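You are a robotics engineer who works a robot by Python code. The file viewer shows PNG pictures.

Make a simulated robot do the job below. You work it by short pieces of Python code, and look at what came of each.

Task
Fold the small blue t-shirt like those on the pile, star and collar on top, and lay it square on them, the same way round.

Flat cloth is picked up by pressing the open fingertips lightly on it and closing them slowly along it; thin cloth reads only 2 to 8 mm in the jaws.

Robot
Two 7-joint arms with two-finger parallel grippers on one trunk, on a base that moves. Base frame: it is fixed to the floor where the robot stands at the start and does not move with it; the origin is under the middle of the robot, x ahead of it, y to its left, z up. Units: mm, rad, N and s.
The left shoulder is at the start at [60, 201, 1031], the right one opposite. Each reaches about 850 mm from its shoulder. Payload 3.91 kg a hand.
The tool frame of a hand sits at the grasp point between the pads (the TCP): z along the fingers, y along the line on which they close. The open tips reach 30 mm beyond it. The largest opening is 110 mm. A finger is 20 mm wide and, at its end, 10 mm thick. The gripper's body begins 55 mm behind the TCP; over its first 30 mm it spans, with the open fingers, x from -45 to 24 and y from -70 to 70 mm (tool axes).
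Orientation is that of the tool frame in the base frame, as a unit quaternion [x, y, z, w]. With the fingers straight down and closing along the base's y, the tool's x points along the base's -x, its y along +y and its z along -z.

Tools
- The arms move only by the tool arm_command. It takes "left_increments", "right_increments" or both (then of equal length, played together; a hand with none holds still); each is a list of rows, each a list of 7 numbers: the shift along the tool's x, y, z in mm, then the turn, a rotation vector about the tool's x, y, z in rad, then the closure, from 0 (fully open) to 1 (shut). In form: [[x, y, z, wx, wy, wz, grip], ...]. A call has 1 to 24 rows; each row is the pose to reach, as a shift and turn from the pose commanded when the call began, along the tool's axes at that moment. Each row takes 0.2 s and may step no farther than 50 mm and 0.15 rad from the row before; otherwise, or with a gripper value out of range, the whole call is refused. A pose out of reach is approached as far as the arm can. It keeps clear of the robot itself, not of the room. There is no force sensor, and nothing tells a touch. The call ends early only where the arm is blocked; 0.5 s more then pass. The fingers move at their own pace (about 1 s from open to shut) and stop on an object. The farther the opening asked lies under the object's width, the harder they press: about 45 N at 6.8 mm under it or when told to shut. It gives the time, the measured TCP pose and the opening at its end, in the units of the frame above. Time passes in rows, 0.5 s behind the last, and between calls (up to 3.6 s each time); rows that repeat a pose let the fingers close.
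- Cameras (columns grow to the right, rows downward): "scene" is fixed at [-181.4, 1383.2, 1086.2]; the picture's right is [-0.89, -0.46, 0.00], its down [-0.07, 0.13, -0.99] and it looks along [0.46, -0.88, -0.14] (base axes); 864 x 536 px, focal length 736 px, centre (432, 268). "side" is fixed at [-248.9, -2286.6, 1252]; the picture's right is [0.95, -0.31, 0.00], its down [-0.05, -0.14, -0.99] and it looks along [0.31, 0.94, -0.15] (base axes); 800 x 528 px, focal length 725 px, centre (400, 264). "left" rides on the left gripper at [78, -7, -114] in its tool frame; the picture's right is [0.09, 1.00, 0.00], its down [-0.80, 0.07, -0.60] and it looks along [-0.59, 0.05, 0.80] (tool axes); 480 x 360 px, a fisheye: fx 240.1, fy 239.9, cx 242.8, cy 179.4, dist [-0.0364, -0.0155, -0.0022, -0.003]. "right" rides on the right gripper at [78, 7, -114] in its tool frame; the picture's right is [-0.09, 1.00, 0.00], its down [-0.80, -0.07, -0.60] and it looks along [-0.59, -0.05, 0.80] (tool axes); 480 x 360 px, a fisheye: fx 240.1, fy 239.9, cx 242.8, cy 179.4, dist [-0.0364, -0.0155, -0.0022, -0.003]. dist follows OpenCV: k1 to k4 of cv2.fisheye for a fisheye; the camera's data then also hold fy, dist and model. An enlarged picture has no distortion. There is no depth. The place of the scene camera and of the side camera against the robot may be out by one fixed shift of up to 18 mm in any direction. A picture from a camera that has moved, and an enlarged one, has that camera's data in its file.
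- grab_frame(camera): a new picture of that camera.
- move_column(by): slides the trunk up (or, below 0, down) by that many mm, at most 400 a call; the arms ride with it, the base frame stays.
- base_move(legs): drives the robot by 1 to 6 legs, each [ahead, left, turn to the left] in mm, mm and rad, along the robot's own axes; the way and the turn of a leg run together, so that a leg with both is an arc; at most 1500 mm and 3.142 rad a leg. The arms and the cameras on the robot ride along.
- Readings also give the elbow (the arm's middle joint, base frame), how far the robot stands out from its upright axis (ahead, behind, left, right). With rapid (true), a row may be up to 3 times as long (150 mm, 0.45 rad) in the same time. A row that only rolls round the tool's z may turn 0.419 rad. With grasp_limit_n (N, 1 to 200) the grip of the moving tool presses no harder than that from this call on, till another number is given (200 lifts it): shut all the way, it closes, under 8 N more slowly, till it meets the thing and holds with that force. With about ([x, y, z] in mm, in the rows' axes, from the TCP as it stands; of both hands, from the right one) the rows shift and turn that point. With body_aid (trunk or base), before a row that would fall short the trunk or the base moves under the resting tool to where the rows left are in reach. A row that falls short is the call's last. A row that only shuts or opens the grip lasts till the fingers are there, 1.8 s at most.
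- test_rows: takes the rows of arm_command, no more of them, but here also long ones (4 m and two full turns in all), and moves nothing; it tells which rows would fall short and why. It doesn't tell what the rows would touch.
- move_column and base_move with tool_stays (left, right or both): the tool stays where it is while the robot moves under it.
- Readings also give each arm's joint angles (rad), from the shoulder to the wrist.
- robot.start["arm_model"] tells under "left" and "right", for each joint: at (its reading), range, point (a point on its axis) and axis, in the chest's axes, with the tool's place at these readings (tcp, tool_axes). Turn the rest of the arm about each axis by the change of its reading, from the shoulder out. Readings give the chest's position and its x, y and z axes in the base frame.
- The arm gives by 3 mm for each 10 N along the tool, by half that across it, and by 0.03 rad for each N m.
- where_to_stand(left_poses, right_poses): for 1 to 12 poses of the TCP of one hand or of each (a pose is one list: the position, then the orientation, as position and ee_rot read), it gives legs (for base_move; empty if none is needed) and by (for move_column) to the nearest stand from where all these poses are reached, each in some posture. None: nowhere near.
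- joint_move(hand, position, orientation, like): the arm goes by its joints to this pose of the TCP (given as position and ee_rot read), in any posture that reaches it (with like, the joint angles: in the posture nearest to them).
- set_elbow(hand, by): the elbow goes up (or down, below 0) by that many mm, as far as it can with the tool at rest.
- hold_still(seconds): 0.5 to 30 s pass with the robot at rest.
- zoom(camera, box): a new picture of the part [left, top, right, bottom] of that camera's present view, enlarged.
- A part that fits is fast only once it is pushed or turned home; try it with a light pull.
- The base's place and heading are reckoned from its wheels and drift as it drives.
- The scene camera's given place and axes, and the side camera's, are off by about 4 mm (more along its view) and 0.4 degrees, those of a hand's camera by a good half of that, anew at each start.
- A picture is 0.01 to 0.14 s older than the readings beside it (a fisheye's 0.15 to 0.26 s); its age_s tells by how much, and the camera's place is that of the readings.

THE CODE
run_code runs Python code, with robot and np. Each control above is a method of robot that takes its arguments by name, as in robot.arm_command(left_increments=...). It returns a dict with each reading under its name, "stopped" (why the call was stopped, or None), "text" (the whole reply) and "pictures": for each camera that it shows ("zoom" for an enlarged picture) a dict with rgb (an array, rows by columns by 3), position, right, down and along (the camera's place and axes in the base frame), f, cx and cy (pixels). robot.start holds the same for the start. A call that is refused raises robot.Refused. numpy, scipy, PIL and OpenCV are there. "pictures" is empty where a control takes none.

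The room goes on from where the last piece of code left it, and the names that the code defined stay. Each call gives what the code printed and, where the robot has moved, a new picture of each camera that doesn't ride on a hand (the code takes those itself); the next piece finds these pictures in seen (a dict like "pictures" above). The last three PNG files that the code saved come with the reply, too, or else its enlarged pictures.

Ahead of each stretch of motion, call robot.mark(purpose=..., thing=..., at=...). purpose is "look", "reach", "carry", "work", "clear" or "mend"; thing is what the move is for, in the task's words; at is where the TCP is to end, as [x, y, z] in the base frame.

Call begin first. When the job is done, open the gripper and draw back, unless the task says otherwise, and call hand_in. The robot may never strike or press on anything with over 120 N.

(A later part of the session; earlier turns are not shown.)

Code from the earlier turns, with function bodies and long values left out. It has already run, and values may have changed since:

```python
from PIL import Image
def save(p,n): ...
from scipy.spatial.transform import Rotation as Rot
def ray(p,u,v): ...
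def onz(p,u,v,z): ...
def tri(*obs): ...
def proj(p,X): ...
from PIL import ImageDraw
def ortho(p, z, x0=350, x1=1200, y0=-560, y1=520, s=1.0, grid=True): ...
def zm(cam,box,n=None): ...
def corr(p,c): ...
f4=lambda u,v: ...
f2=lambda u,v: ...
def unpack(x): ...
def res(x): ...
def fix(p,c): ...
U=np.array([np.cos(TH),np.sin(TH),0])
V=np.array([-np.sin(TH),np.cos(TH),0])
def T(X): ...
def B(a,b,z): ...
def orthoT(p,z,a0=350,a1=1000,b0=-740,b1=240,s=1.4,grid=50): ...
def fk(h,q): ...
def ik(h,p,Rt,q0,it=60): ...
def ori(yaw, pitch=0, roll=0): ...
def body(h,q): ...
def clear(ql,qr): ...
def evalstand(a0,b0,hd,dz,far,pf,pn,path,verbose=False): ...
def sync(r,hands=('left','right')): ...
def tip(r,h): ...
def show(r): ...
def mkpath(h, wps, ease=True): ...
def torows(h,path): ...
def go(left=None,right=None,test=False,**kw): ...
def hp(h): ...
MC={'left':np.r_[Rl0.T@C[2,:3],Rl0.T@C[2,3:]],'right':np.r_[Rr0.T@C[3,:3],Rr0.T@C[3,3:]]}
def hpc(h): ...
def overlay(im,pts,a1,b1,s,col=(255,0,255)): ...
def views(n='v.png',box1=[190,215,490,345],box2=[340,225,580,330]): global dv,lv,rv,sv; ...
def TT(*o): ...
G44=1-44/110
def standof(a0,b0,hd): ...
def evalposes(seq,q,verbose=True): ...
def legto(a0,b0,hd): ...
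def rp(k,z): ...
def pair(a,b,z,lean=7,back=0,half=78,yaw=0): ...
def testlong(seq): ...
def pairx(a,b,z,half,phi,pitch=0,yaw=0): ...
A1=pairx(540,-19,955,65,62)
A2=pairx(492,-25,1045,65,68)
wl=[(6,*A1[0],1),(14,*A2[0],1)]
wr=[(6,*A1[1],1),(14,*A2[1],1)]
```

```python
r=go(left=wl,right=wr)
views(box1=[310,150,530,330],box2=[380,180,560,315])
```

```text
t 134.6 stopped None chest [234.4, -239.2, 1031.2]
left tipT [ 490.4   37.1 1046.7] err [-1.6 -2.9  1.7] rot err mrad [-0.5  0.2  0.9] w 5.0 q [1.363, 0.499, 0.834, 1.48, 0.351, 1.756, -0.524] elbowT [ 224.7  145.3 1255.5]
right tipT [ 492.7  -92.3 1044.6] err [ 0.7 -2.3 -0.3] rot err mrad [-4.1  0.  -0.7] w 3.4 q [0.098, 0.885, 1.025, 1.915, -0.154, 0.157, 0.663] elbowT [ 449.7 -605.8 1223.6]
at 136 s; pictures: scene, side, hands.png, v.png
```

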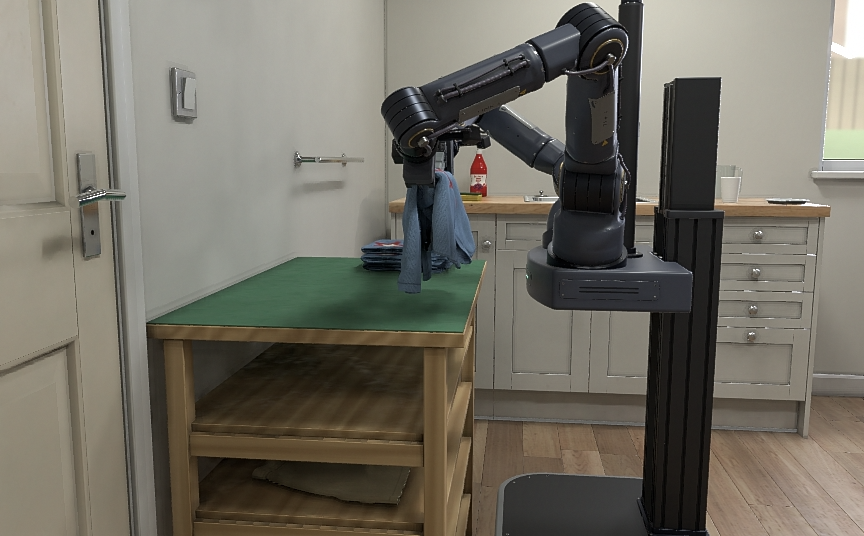

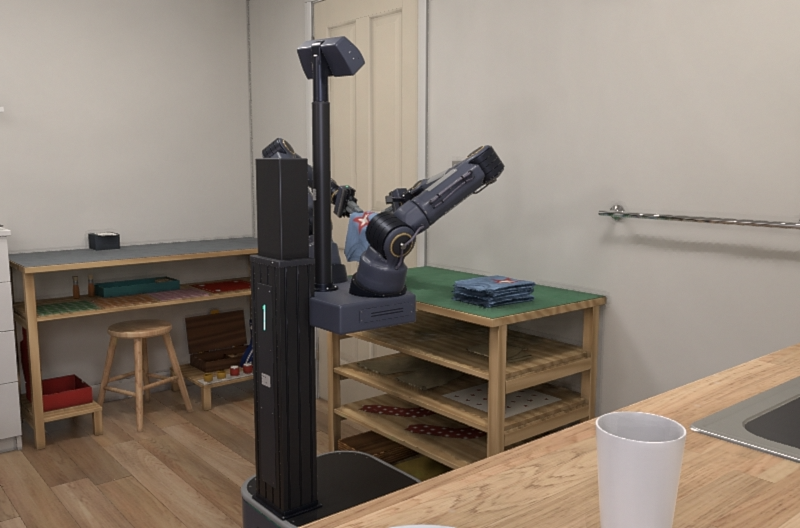

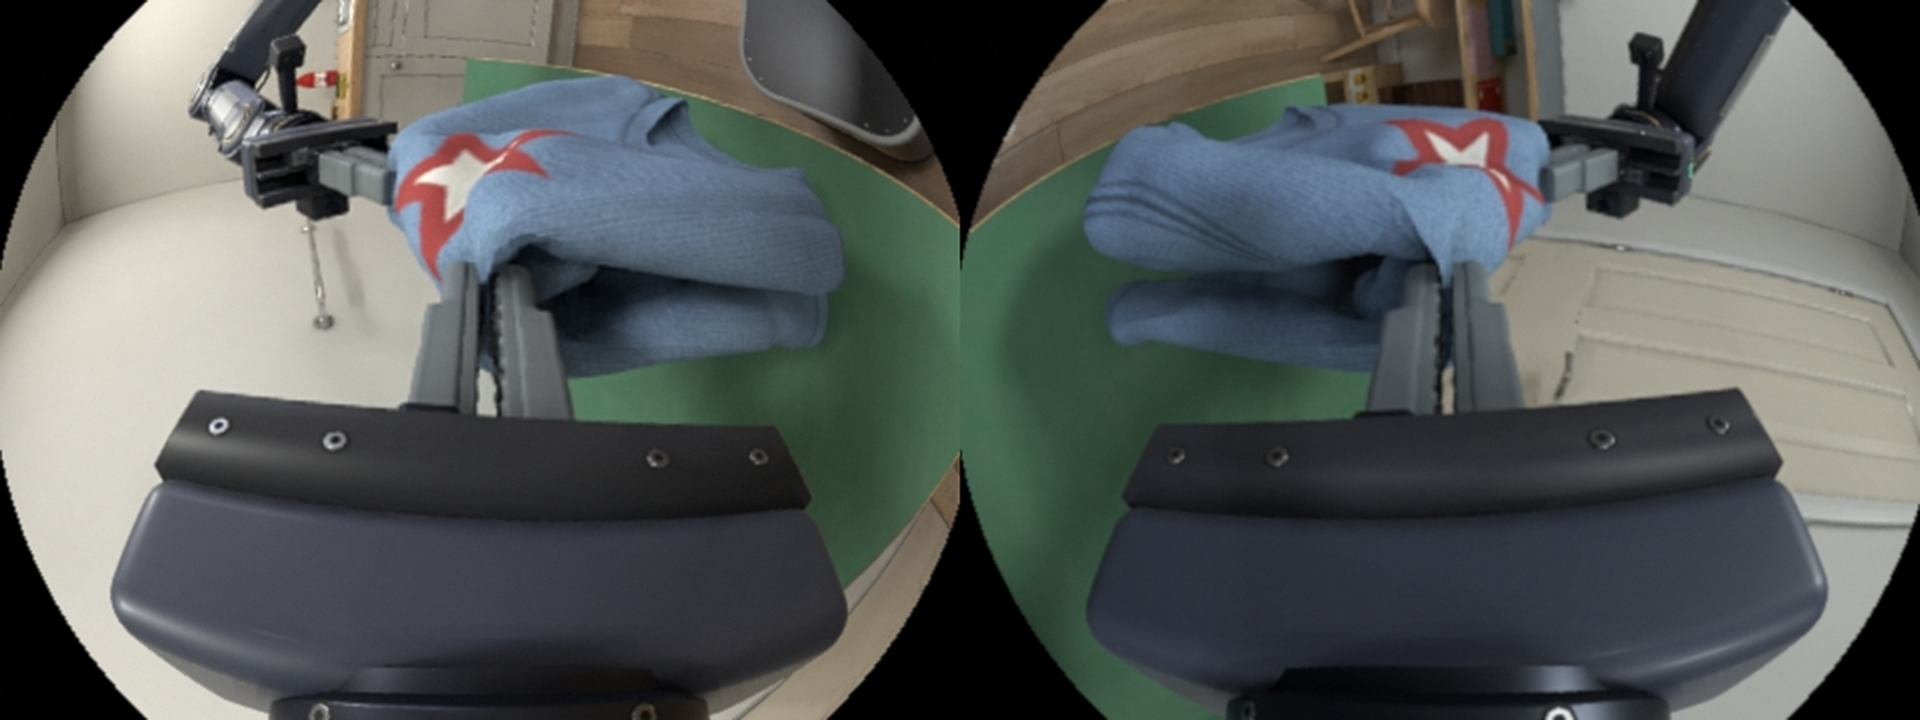

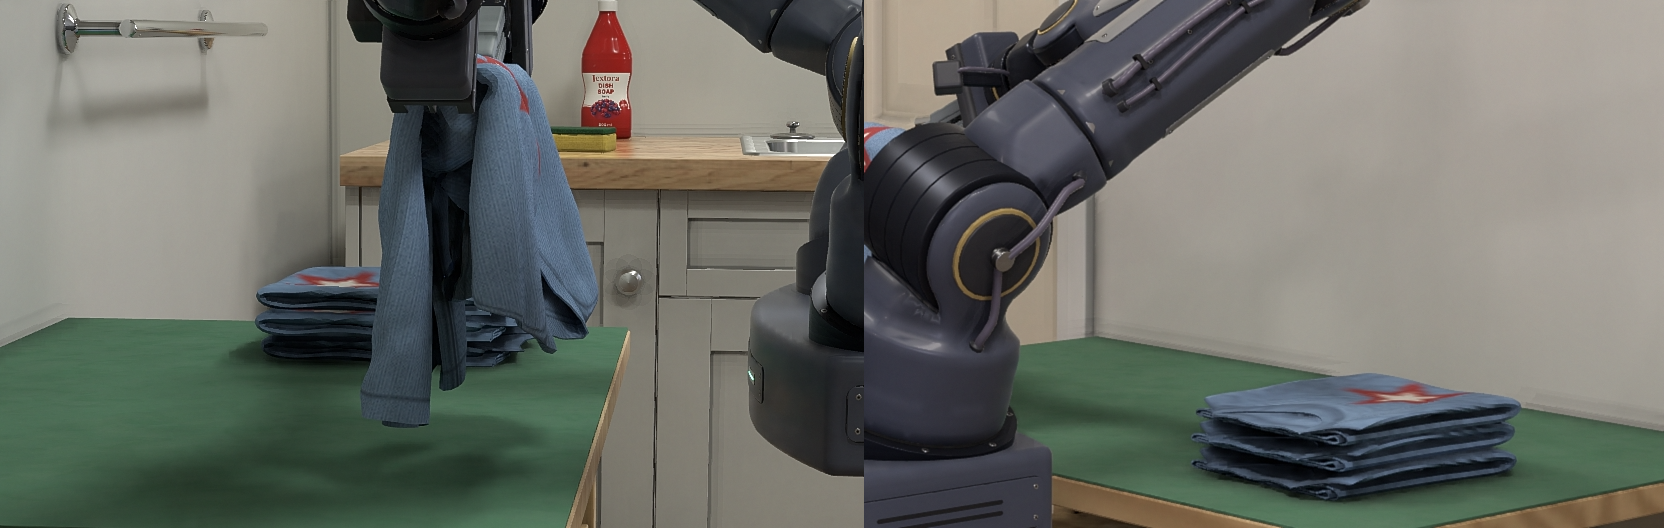

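```python
print('hem L',TT((sv,362,418),(lv,820/2,345/2)),TT((sv,428,424),(lv,828/2,295/2)))
print('collar L',TT((sv,553,352),(lv,803/2,170/2)),TT((sv,553,352),(rv,(1288-960)/2,106/2)))
print('collar R',TT((sv,585,337),(lv,686/2,102/2)),TT((sv,585,337),(rv,(1180-960)/2,126/2)))
print('shoulder L',TT((sv,474,308),(lv,838/2,285/2)))
print('hem R',TT((sv,450,390),(rv,(1112-960)/2,325/2)))
e1=zm('scene',[385,165,495,300],'e1.png')
```

```text
hem L (array([535.3,  71.4, 840.6]), [5.5, 5.5]) (array([501.2,  61.8, 837.8]), [0.6, 0.6])
collar L (array([431.7,  41.3, 880.4]), [3.5, 3.5]) (array([430.5,  37.1, 880. ]), [2.0, 2.0])
collar R (array([418.7, -59. , 875.7]), [3.9, 3.9]) (array([418.2, -54.1, 876.8]), [3.6, 3.6])
shoulder L (array([470.4,  94.9, 913.1]), [0.0, 0.0])
hem R (array([ 514.7, -117.4,  831.1]), [4.7, 4.7])
at 136 s; pictures: e1.png
```

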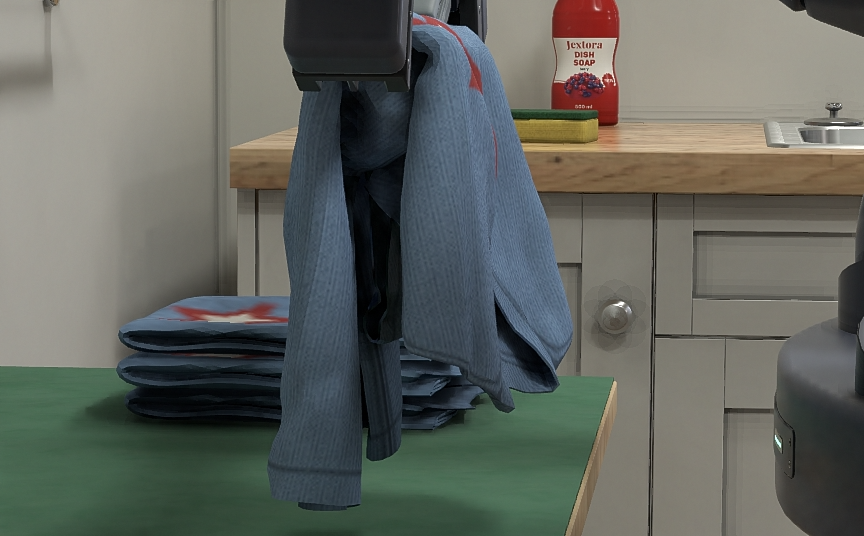

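```python
e2=zm('left',[300,30,440,190],'e2.png');e3=zm('right',[50,30,200,190],'e3.png')
Rl=Rot.from_quat(r['left_ee_rot']).as_matrix();Rr=Rot.from_quat(r['right_ee_rot']).as_matrix()
e2c=corr(e2,np.r_[Rl@MC['left'][:3],Rl@MC['left'][3:]]);e3c=corr(e3,np.r_[Rr@MC['right'][:3],Rr@MC['right'][3:]]);e1c=fix(e1,'scene')
def epi(pa,uv,pb,bs):
    o,d=ray(pa,*uv);return [(b,T(o+d*(b-o@V)/(d@V)).round().tolist(),np.round(proj(pb,o+d*(b-o@V)/(d@V))).tolist()) for b in bs]
for uv in[(403,346),(440,360),(470,378),(512,411)]:
    print(uv,*epi(e1c,uv,e2c,[40,60,80,100]),sep='\n  ')
for uv in[(572,335),(557,388)]:
    print(uv,*epi(e1c,uv,e3c,[-60,-90,-120,-140]),sep='\n  ')
```

```text
(403, 346)
  (40, [479.0, 40.0, 908.0], [154.0, 405.0])
  (60, [477.0, 60.0, 911.0], [173.0, 412.0])
  (80, [475.0, 80.0, 913.0], [196.0, 420.0])
  (100, [472.0, 100.0, 916.0], [224.0, 429.0])
(440, 360)
  (40, [462.0, 40.0, 902.0], [167.0, 386.0])
  (60, [460.0, 60.0, 905.0], [189.0, 392.0])
  (80, [458.0, 80.0, 907.0], [214.0, 398.0])
  (100, [456.0, 100.0, 910.0], [245.0, 406.0])
(470, 378)
  (40, [448.0, 40.0, 894.0], [182.0, 370.0])
  (60, [447.0, 60.0, 897.0], [205.0, 374.0])
  (80, [445.0, 80.0, 900.0], [233.0, 379.0])
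  (100, [443.0, 100.0, 902.0], [267.0, 385.0])
(512, 411)
  (40, [429.0, 40.0, 880.0], [206.0, 345.0])
  (60, [428.0, 60.0, 882.0], [232.0, 347.0])
  (80, [426.0, 80.0, 885.0], [264.0, 350.0])
  (100, [425.0, 100.0, 888.0], [303.0, 353.0])
(572, 335)
  (-60, [408.0, -60.0, 903.0], [305.0, 190.0])
  (-90, [409.0, -90.0, 899.0], [246.0, 199.0])
  (-120, [411.0, -120.0, 896.0], [170.0, 211.0])
  (-140, [412.0, -140.0, 893.0], [108.0, 220.0])
(557, 388)
  (-60, [415.0, -60.0, 877.0], [280.0, 210.0])
  (-90, [417.0, -90.0, 872.0], [222.0, 221.0])
  (-120, [418.0, -120.0, 868.0], [150.0, 234.0])
  (-140, [419.0, -140.0, 865.0], [92.0, 245.0])
at 136 s; pictures: e2.png, e3.png
```

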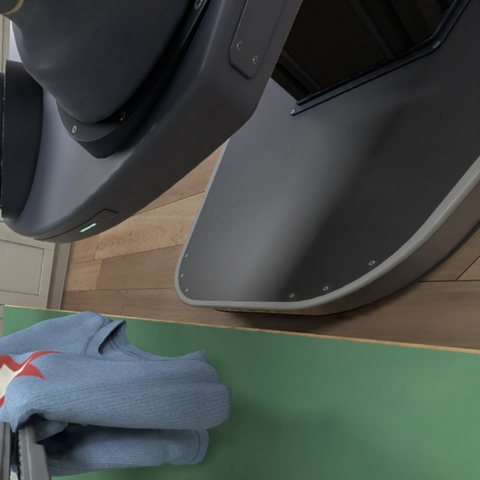

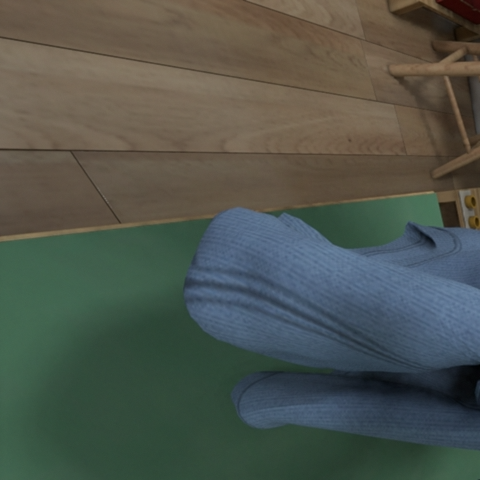

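```python
robot.mark(purpose='carry',thing='small blue t-shirt',at=B(458,-412,1096).round().tolist())
A0=pairx(490,-55,1060,65,69);A1=pairx(475,-270,1090,65,73);A3=pairx(461,-470,1089,65,75);A2=pairx(458,-504,1086,65,75)
wl=[(3,*A0[0],1),(11,*A1[0],1),(19,*A3[0],1),(24,*A2[0],1)];wr=[(3,*A0[1],1),(11,*A1[1],1),(19,*A3[1],1),(24,*A2[1],1)]
go(left=wl,right=wr,test=True)
r=go(left=wl,right=wr)
views(box1=[340,140,520,290],box2=[400,170,580,320])
```

```text
every row is in reach
t 142.3 stopped None chest [235.2, -241.0, 1031.6]
left tipT [ 458.2 -441.5 1085.7] err [ 0.1 -2.6 -0.2] rot err mrad [4.4 4.6 5. ] w 5.0 q [0.417, 0.602, 1.131, 2.155, 1.019, 0.319, -0.435] elbowT [ 365.7   58.7 1265.1]
right tipT [ 454.8 -570.7 1085.9] err [-3.1 -1.7 -0.1] rot err mrad [-0.3 -2.6  3.3] w 3.4 q [1.681, 1.117, 1.902, 1.792, -0.122, 1.491, 0.288] elbowT [ 156.6 -842.8 1067. ]
at 143 s; pictures: scene, side, hands.png, v.png
```

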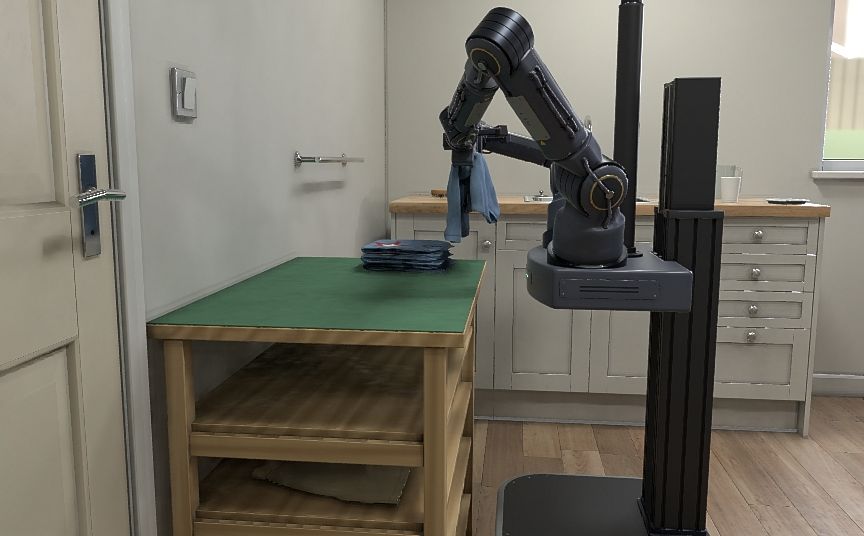

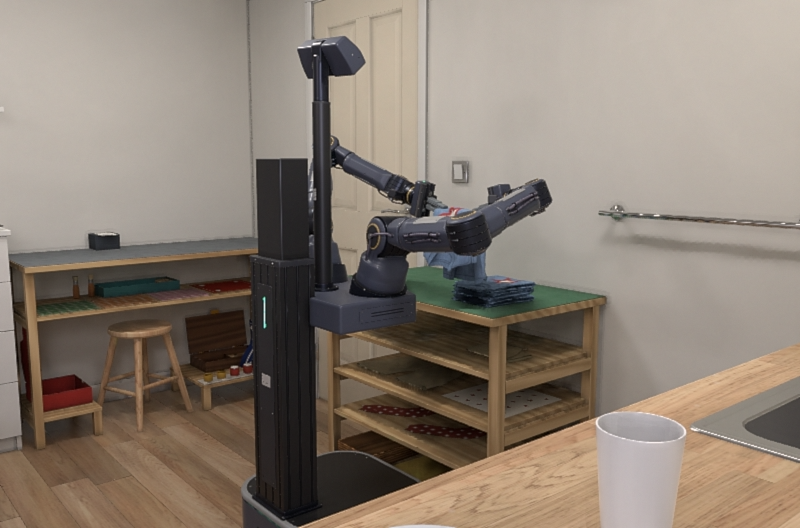

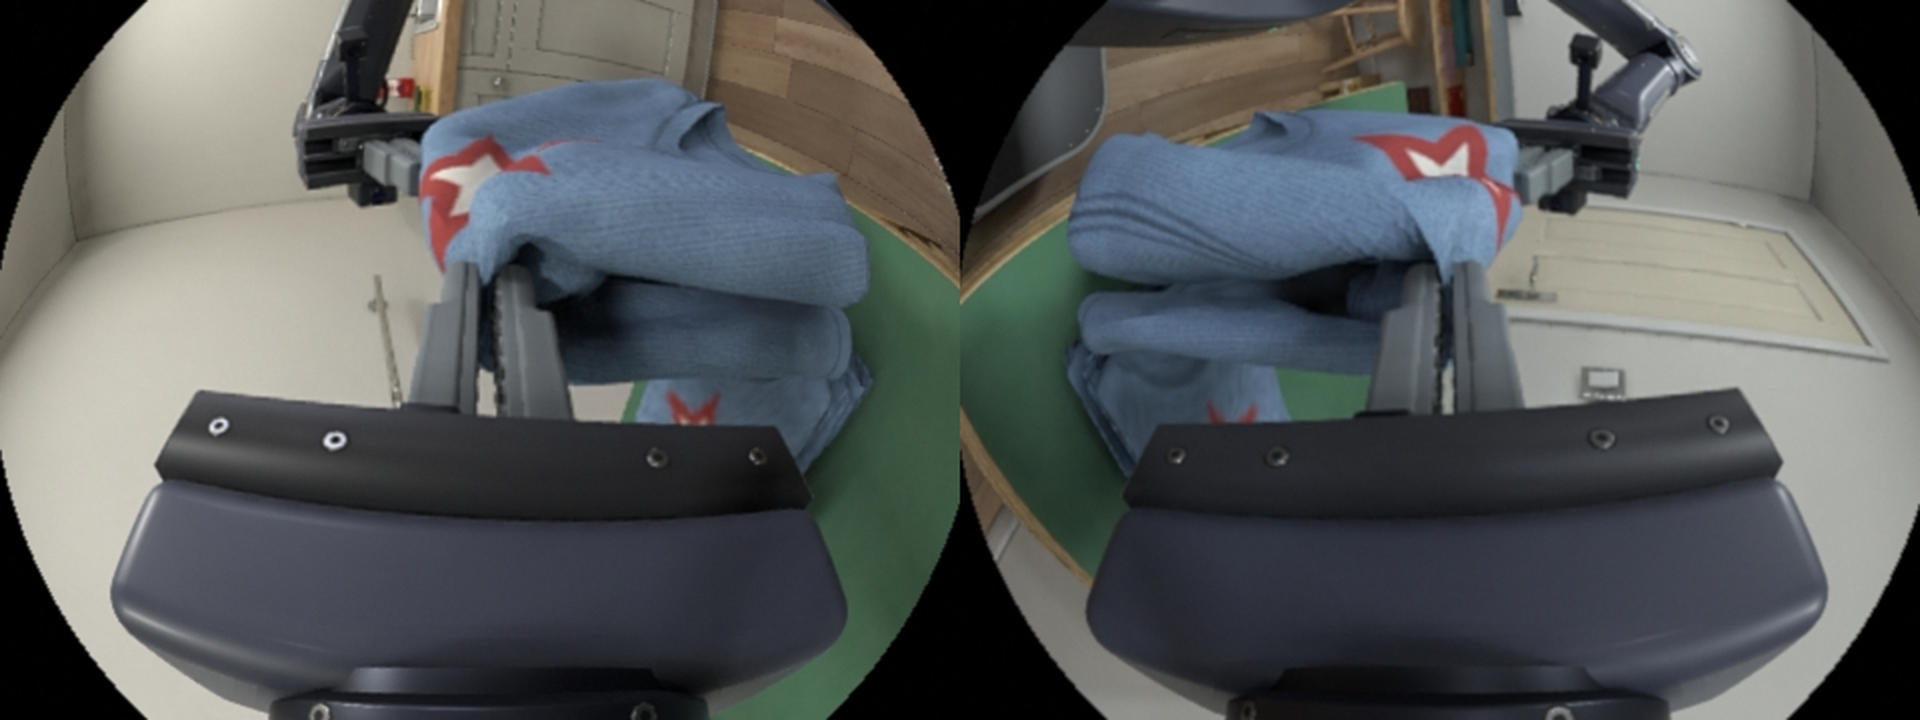

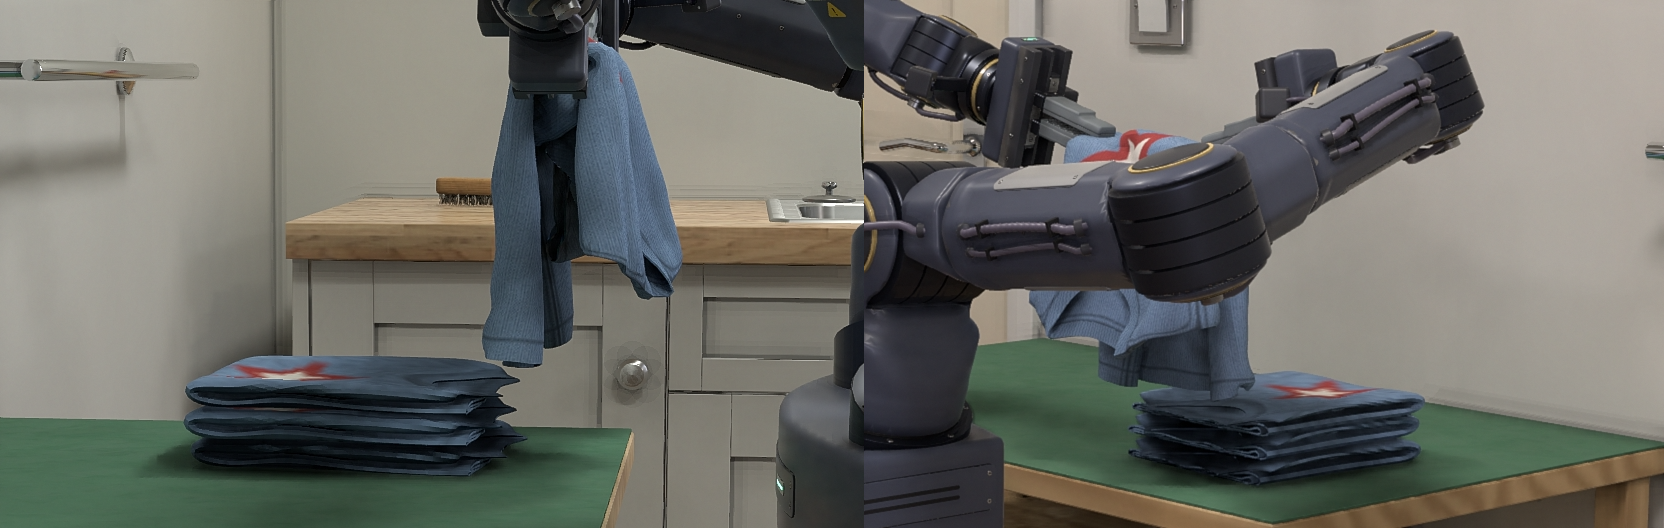

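```python
print('hem L near',TT((sv,541,363),(dv,1103-864,381)))
print('hem R near',TT((sv,572,342),(dv,1218-864,398)))
print('collar L',TT((sv,641,298),(dv,1049-864,336)))
print('collar R',TT((sv,672,294),(dv,1118-864,353)))
print('pile collar tips',TT((sv,519,380),(dv,1227-864,424)))
# drift: left fingertip as the side camera sees it
Rl=Rot.from_quat(r['left_ee_rot']).as_matrix()
im=Image.fromarray(dv['rgb']);d=ImageDraw.Draw(im)
for h in('left','right'):
    R=Rot.from_quat(r[h+'_ee_rot']).as_matrix();p=np.array(r[h+'_position'])
    for x in(-10,10):
        for y in(-12.5,12.5):
            u,v=proj(dv,p+R@[x,y,30]);d.ellipse([u-1.5,v-1.5,u+1.5,v+1.5],fill=(255,0,255))
im.crop((100,40,500,240)).resize((1200,600),Image.LANCZOS).save('e1.png')
o1=orthoT(lv,856,450,750,-650,-350,2.6,25);o2=orthoT(rv,856,450,750,-650,-350,2.6,25)
Image.fromarray(np.hstack([np.array(o1),np.array(o2)])).save('o1.png')
```

```text
hem L near (array([ 463.4, -427.2,  876. ]), [1.2, 1.2])
hem R near (array([ 452.8, -576.9,  878.6]), [2.0, 2.0])
collar L (array([ 396.4, -429.9,  921.7]), [0.4, 0.4])
collar R (array([ 378.9, -533.5,  918.5]), [2.0, 2.0])
pile collar tips (array([ 489.3, -553.2,  850.8]), [0.3, 0.3])
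at 143 s; pictures: e1.png, o1.png
```

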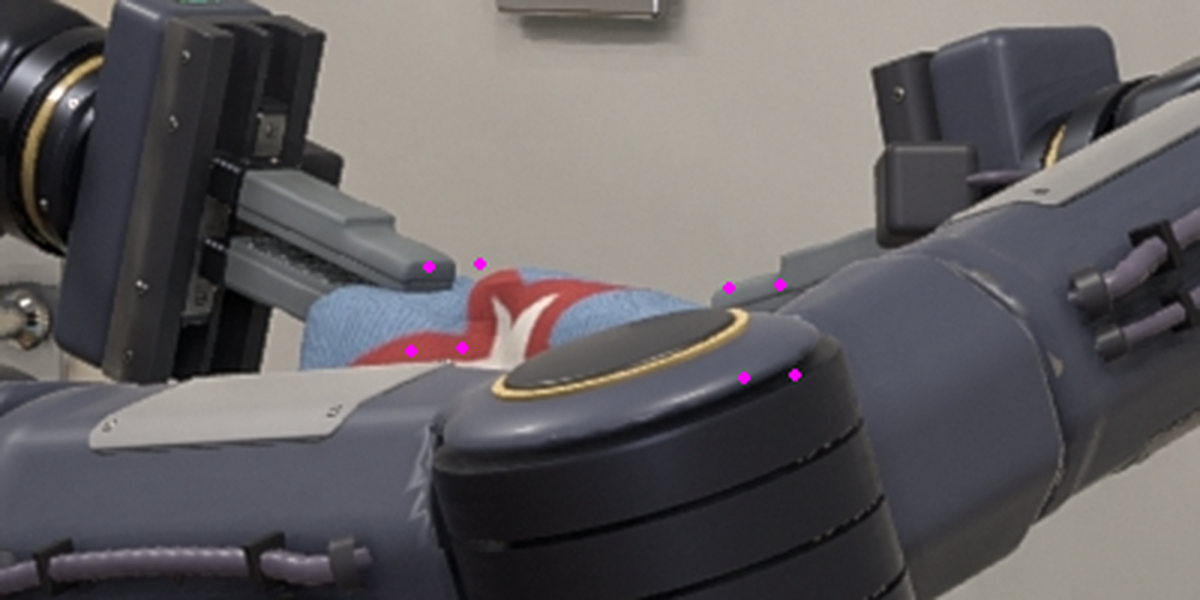

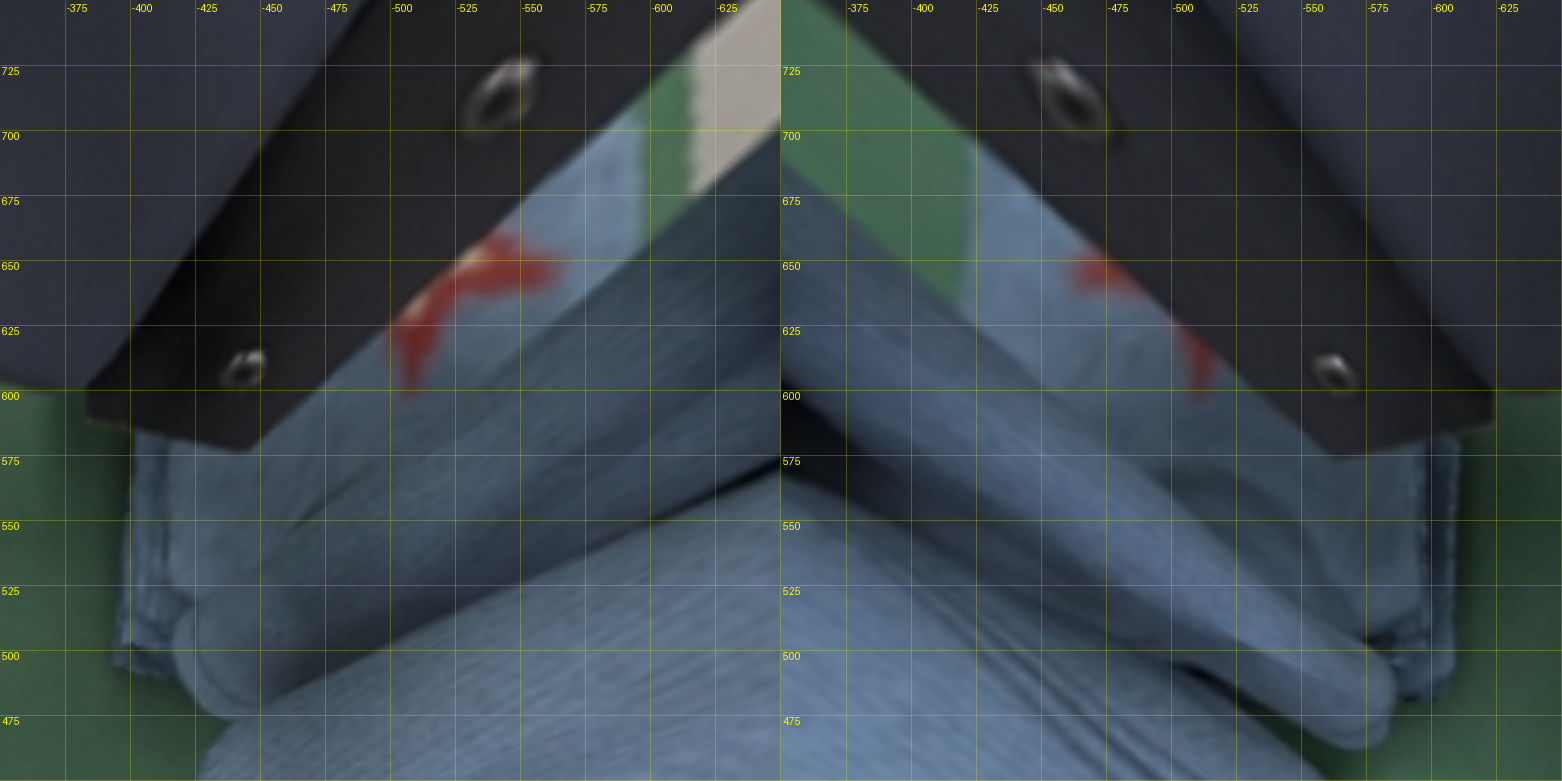

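```python
robot.mark(purpose='carry',thing='small blue t-shirt',at=B(688,-416,888).round().tolist())
W=[(3,pairx(467,-506,1063,65,75)),(8,pairx(516,-517,1018,65,75)),(14,pairx(582,-516,962,65,75)),(20,pairx(652,-511,906,65,75))]
wl=[(k,*A[0],1) for k,A in W];wr=[(k,*A[1],1) for k,A in W]
go(left=wl,right=wr,test=True)
r=go(left=wl,right=wr)
views(box1=[345,195,485,285],box2=[425,235,565,325])
```

```text
every row is in reach
t 147.8 stopped None chest [236.7, -240.6, 1032.3]
left tipT [ 650.7 -448.5  906.2] err [-1.4 -2.5  0.3] rot err mrad [1.4 5.6 3.9] w 5.0 q [0.227, 1.19, 0.639, 1.501, 0.686, 0.607, -0.55] elbowT [ 493.9    3.8 1123. ]
right tipT [ 649.5 -578.1  905.4] err [-2.6 -2.1 -0.6] rot err mrad [ 1.1 -1.8 -4. ] w 3.4 q [1.126, 1.435, 1.487, 1.145, -0.452, 1.546, -0.012] elbowT [ 333.6 -806.2  971.3]
at 148 s; pictures: scene, side, hands.png, v.png
```

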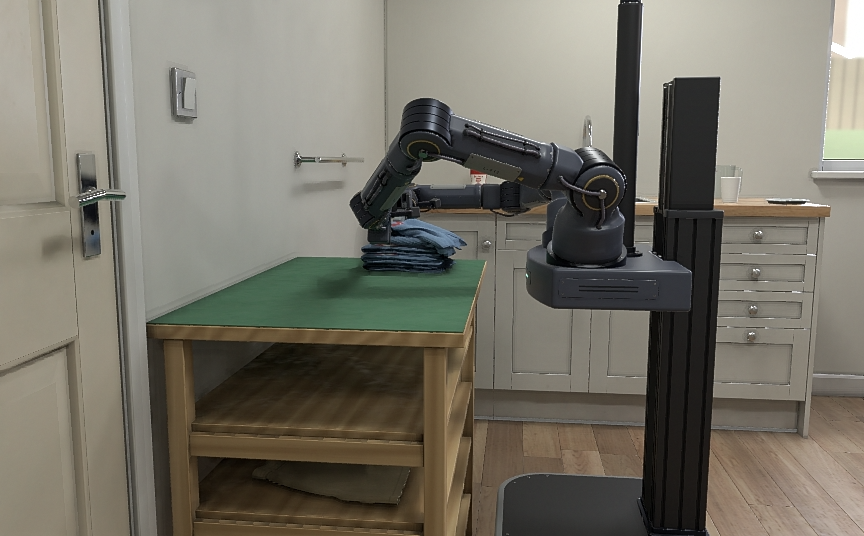

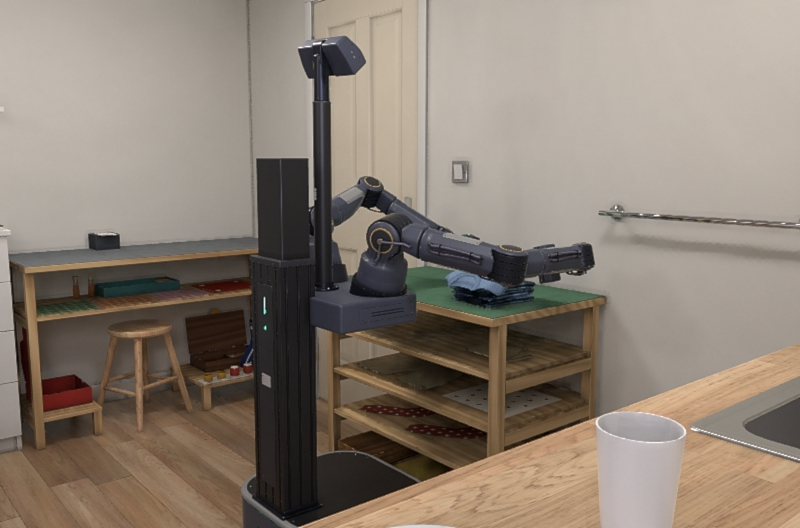

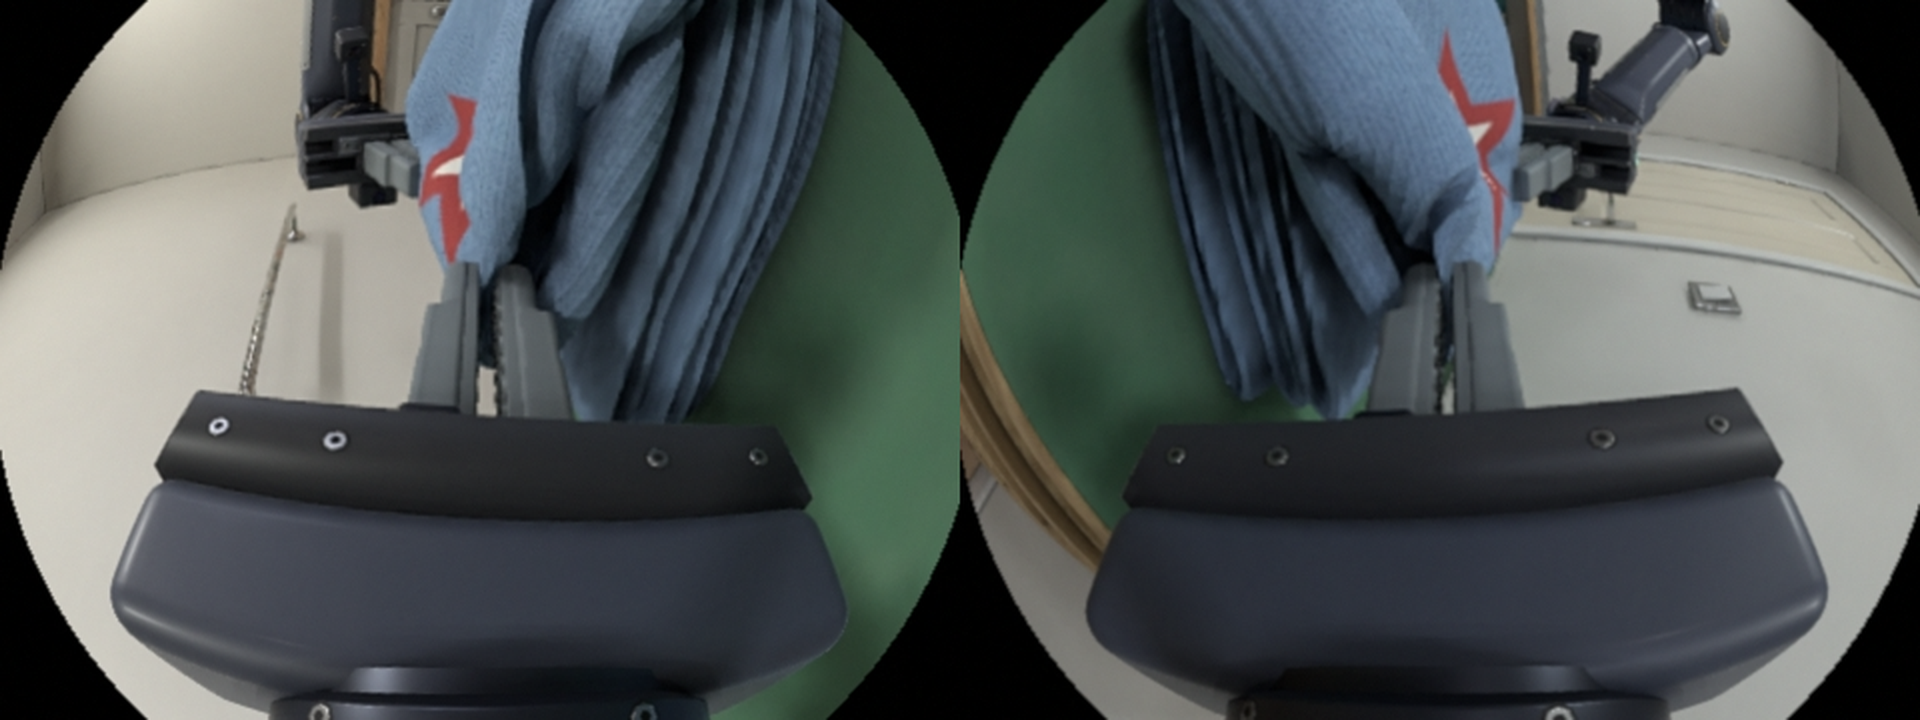

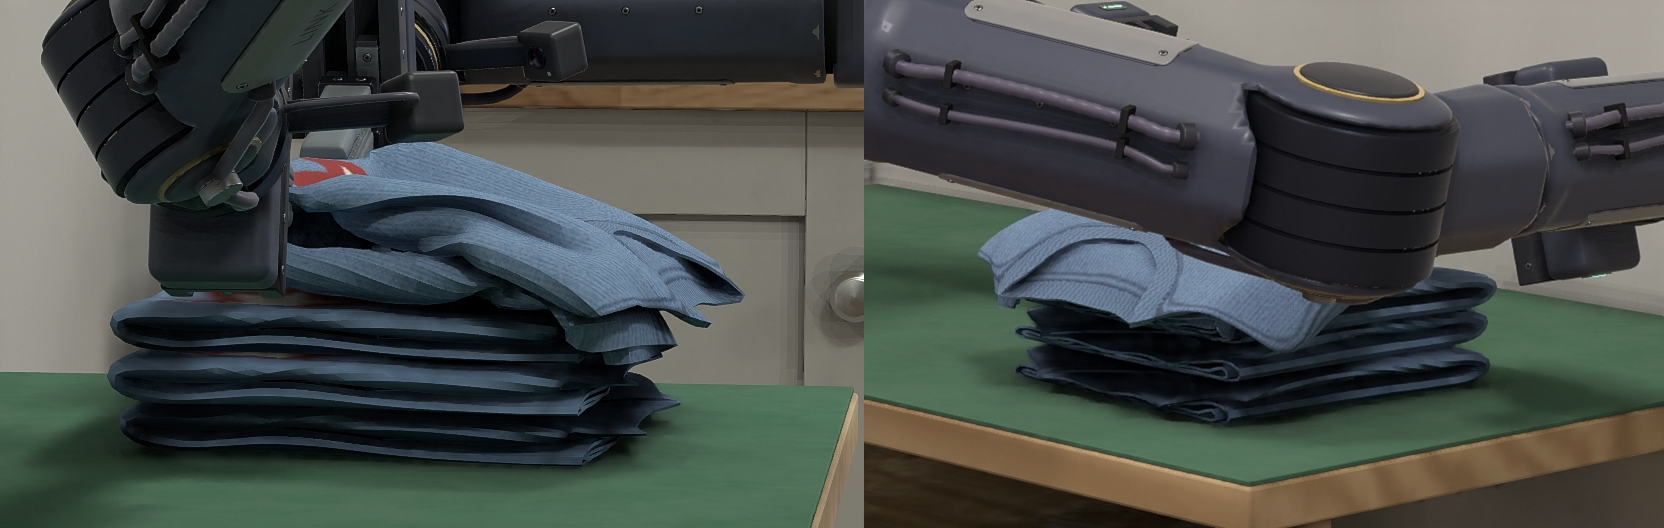

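```python
print('collar L',TT((sv,710,325),(dv,997-864,293)))
print('collar R',TT((sv,744,298),(dv,1131-864,326)))
print('hem L',TT((sv,662,358),(dv,1012-864,308)))
e1=zm('scene',[395,205,475,270],'e1.png');e2=zm('side',[440,262,520,312],'e2.png')
for a in(480,495,510):
    o,d=ray(dv,1272-864,350);print(T(o+d*(a-o@U)/(d@U)))
    o,d=ray(dv,978-864,255);print('   ',T(o+d*(a-o@U)/(d@U)))
```

```text
collar L (array([ 462.3, -446.1,  855.7]), [0.4, 0.4])
collar R (array([ 455.2, -554.6,  854.2]), [0.2, 0.2])
hem L (array([ 481.6, -437.4,  843.4]), [1.1, 1.1])
[ 480.  -630.4  849.4]
    [ 480.  -412.3  870.6]
[ 495.  -616.6  845.6]
    [ 495.  -396.3  867.1]
[ 510.  -602.8  841.8]
    [ 510.  -380.4  863.5]
at 148 s; pictures: e1.png, e2.png
```

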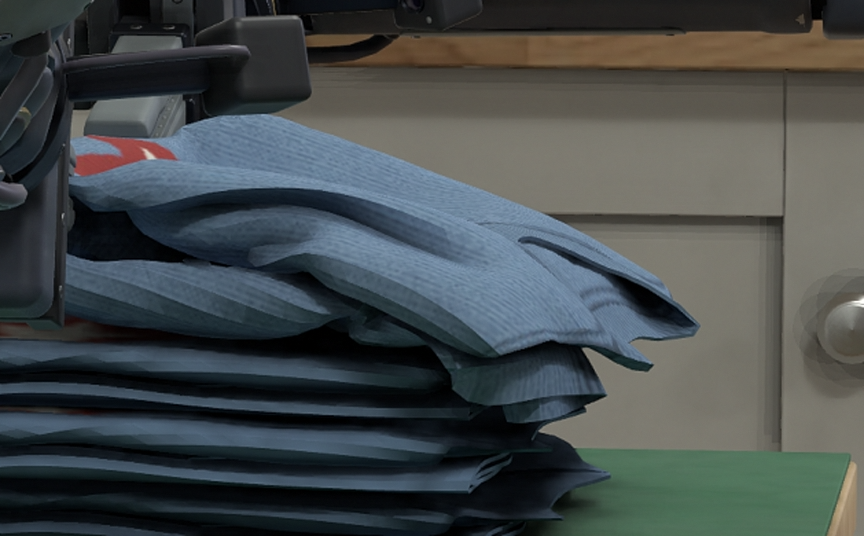

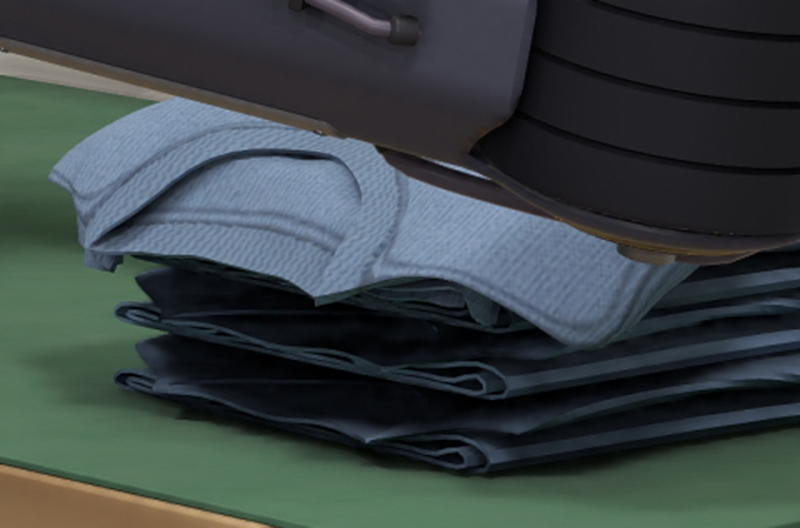

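```python
W=[(7,pairx(688,-508,885,66,75))]
wl=[(k,*A[0],1) for k,A in W];wr=[(k,*A[1],1) for k,A in W]
go(left=wl,right=wr,test=True)
r=go(left=wl,right=wr)
views(box1=[345,195,485,285],box2=[425,235,565,325])
```

```text
every row is in reach
t 149.9 stopped None chest [236.8, -240.5, 1032.3]
left tipT [ 686.5 -444.5  884.7] err [-1.6 -2.5 -0.2] rot err mrad [1.4 5.6 3.9] w 5.0 q [0.194, 1.264, 0.586, 1.33, 0.646, 0.707, -0.513] elbowT [ 505.6  -14.4 1107. ]
right tipT [ 687.6 -577.1  885.3] err [-0.6 -3.1  0.3] rot err mrad [ 1.1 -1.8 -4. ] w 3.4 q [1.0, 1.475, 1.45, 0.944, -0.464, 1.595, -0.073] elbowT [ 371.4 -786.3  964.2]
at 150 s; pictures: scene, side, hands.png, v.png
```

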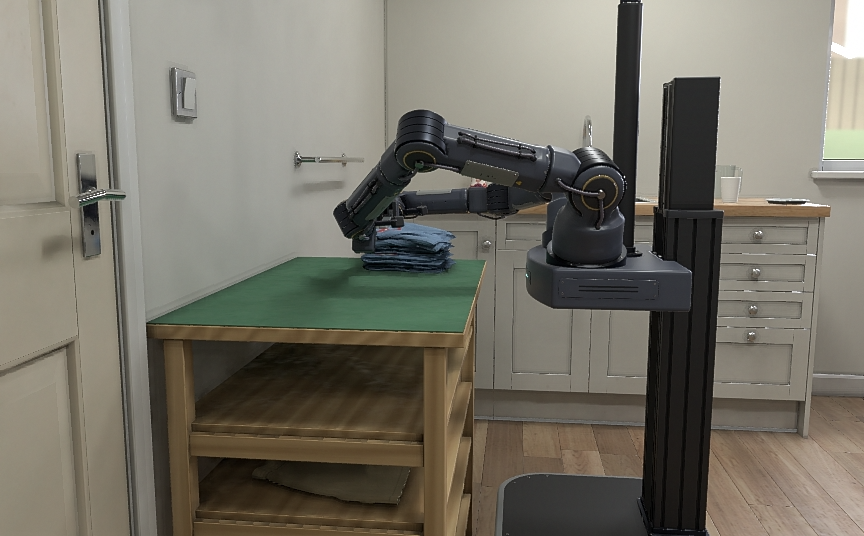

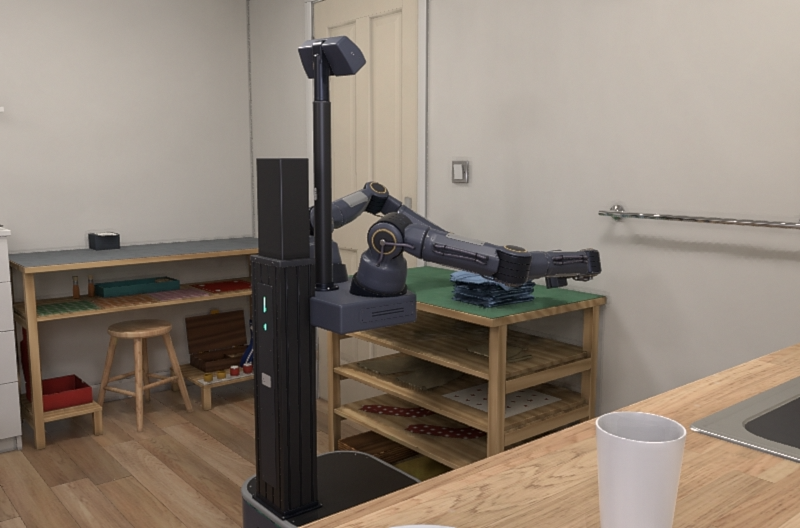

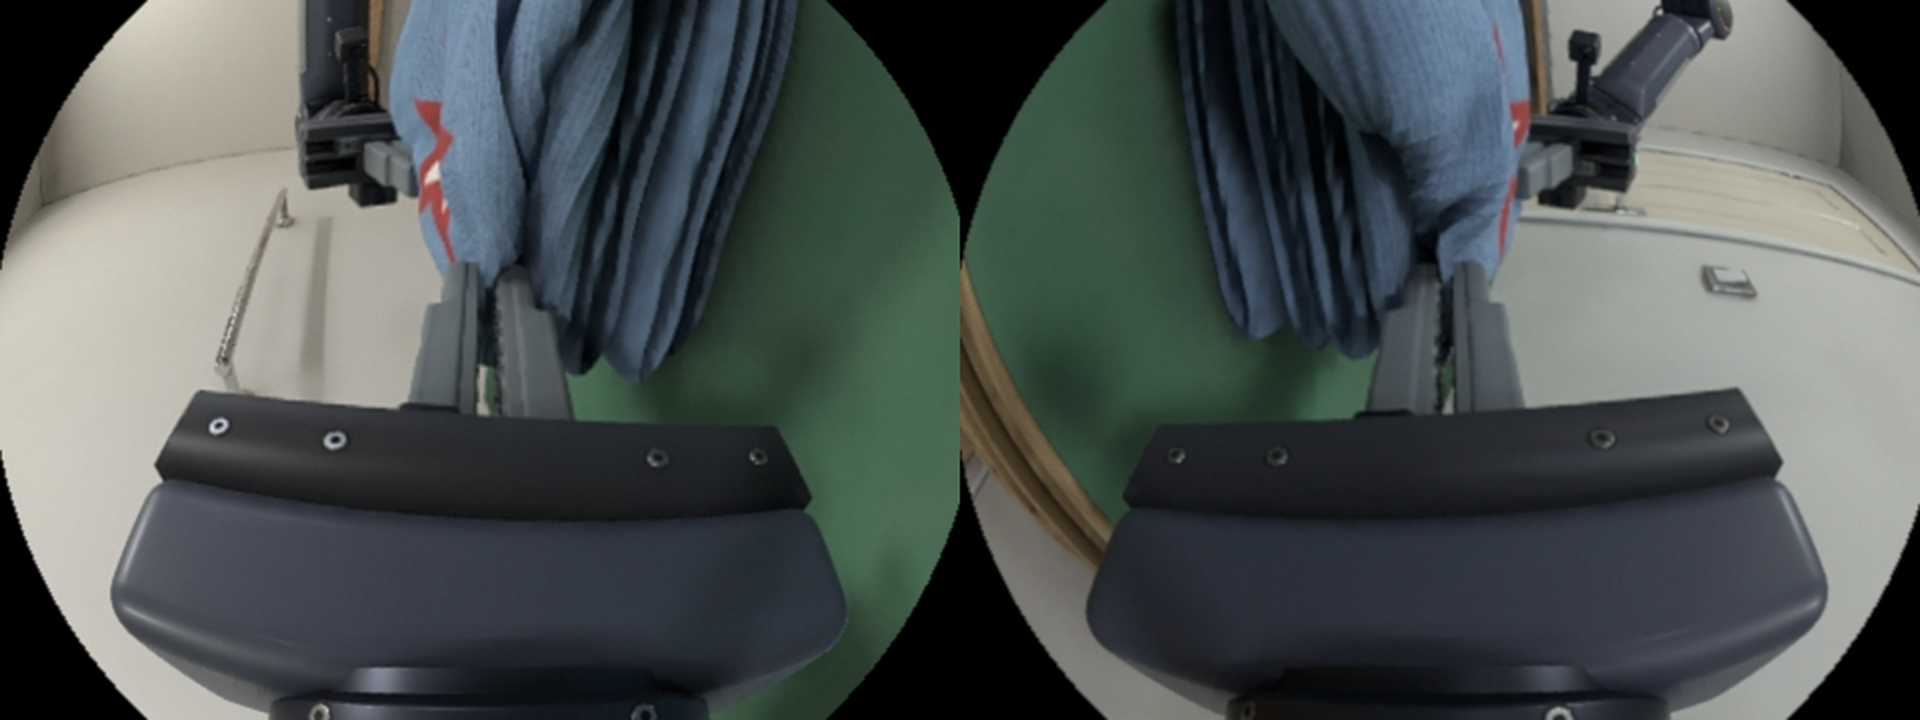

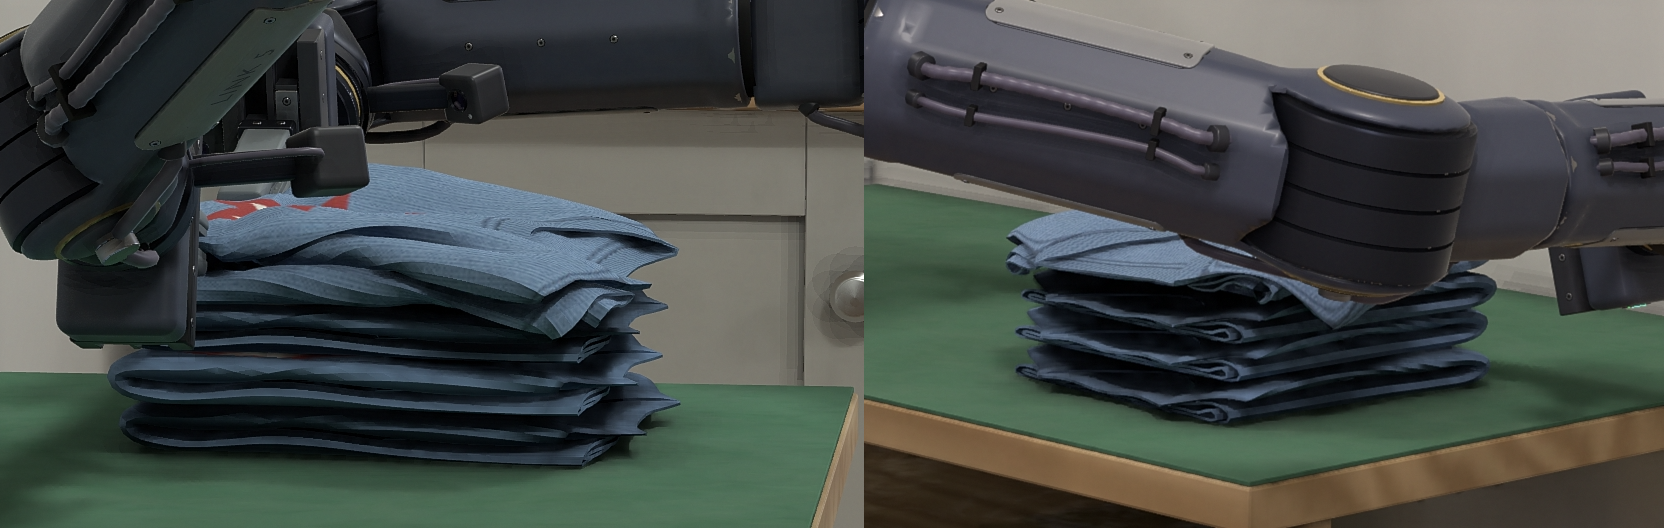

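```python
robot.mark(purpose='clear',thing='small blue t-shirt',at=B(640,-345,990).round().tolist())
G20=1-20/110
W=[(3,pairx(688,-508,891,65,75),G20),(9,pairx(688,-508,900,112,74),G20),(13,pairx(680,-508,925,130,66),G20),(21,pairx(630,-508,975,125,35),G44)]
wl=[(k,*A[0],g) for k,A,g in W];wr=[(k,*A[1],g) for k,A,g in W]
go(left=wl,right=wr,test=True)
r=go(left=wl,right=wr)
views(box1=[345,205,485,285],box2=[425,240,565,325])
o1=orthoT(lv,885,440,760,-670,-350,2.6,25);o2=orthoT(rv,885,440,760,-670,-350,2.6,25)
Image.fromarray(np.hstack([np.array(o1),np.array(o2)])).save('o1.png')
```

```text
every row is in reach
t 155.0 stopped None chest [235.8, -241.6, 1030.4]
left tipT [ 629.7 -384.4  975.4] err [-0.3 -1.4  0.4] rot err mrad [-1.6  2.6  0.4] w 43.9 q [-0.312, 0.7, 0.115, 1.482, 0.223, 0.874, 0.264] elbowT [ 396.8  -81.6 1299.6]
right tipT [ 629.1 -635.4  974.8] err [-1.1 -2.6 -0.3] rot err mrad [ 7.3 -2.2 -4.3] w 46.6 q [1.093, 0.946, 1.431, 1.267, -0.675, 1.59, 0.162] elbowT [ 318.9 -808.  1133.7]
at 155 s; pictures: scene, side, hands.png, v.png, o1.png
```

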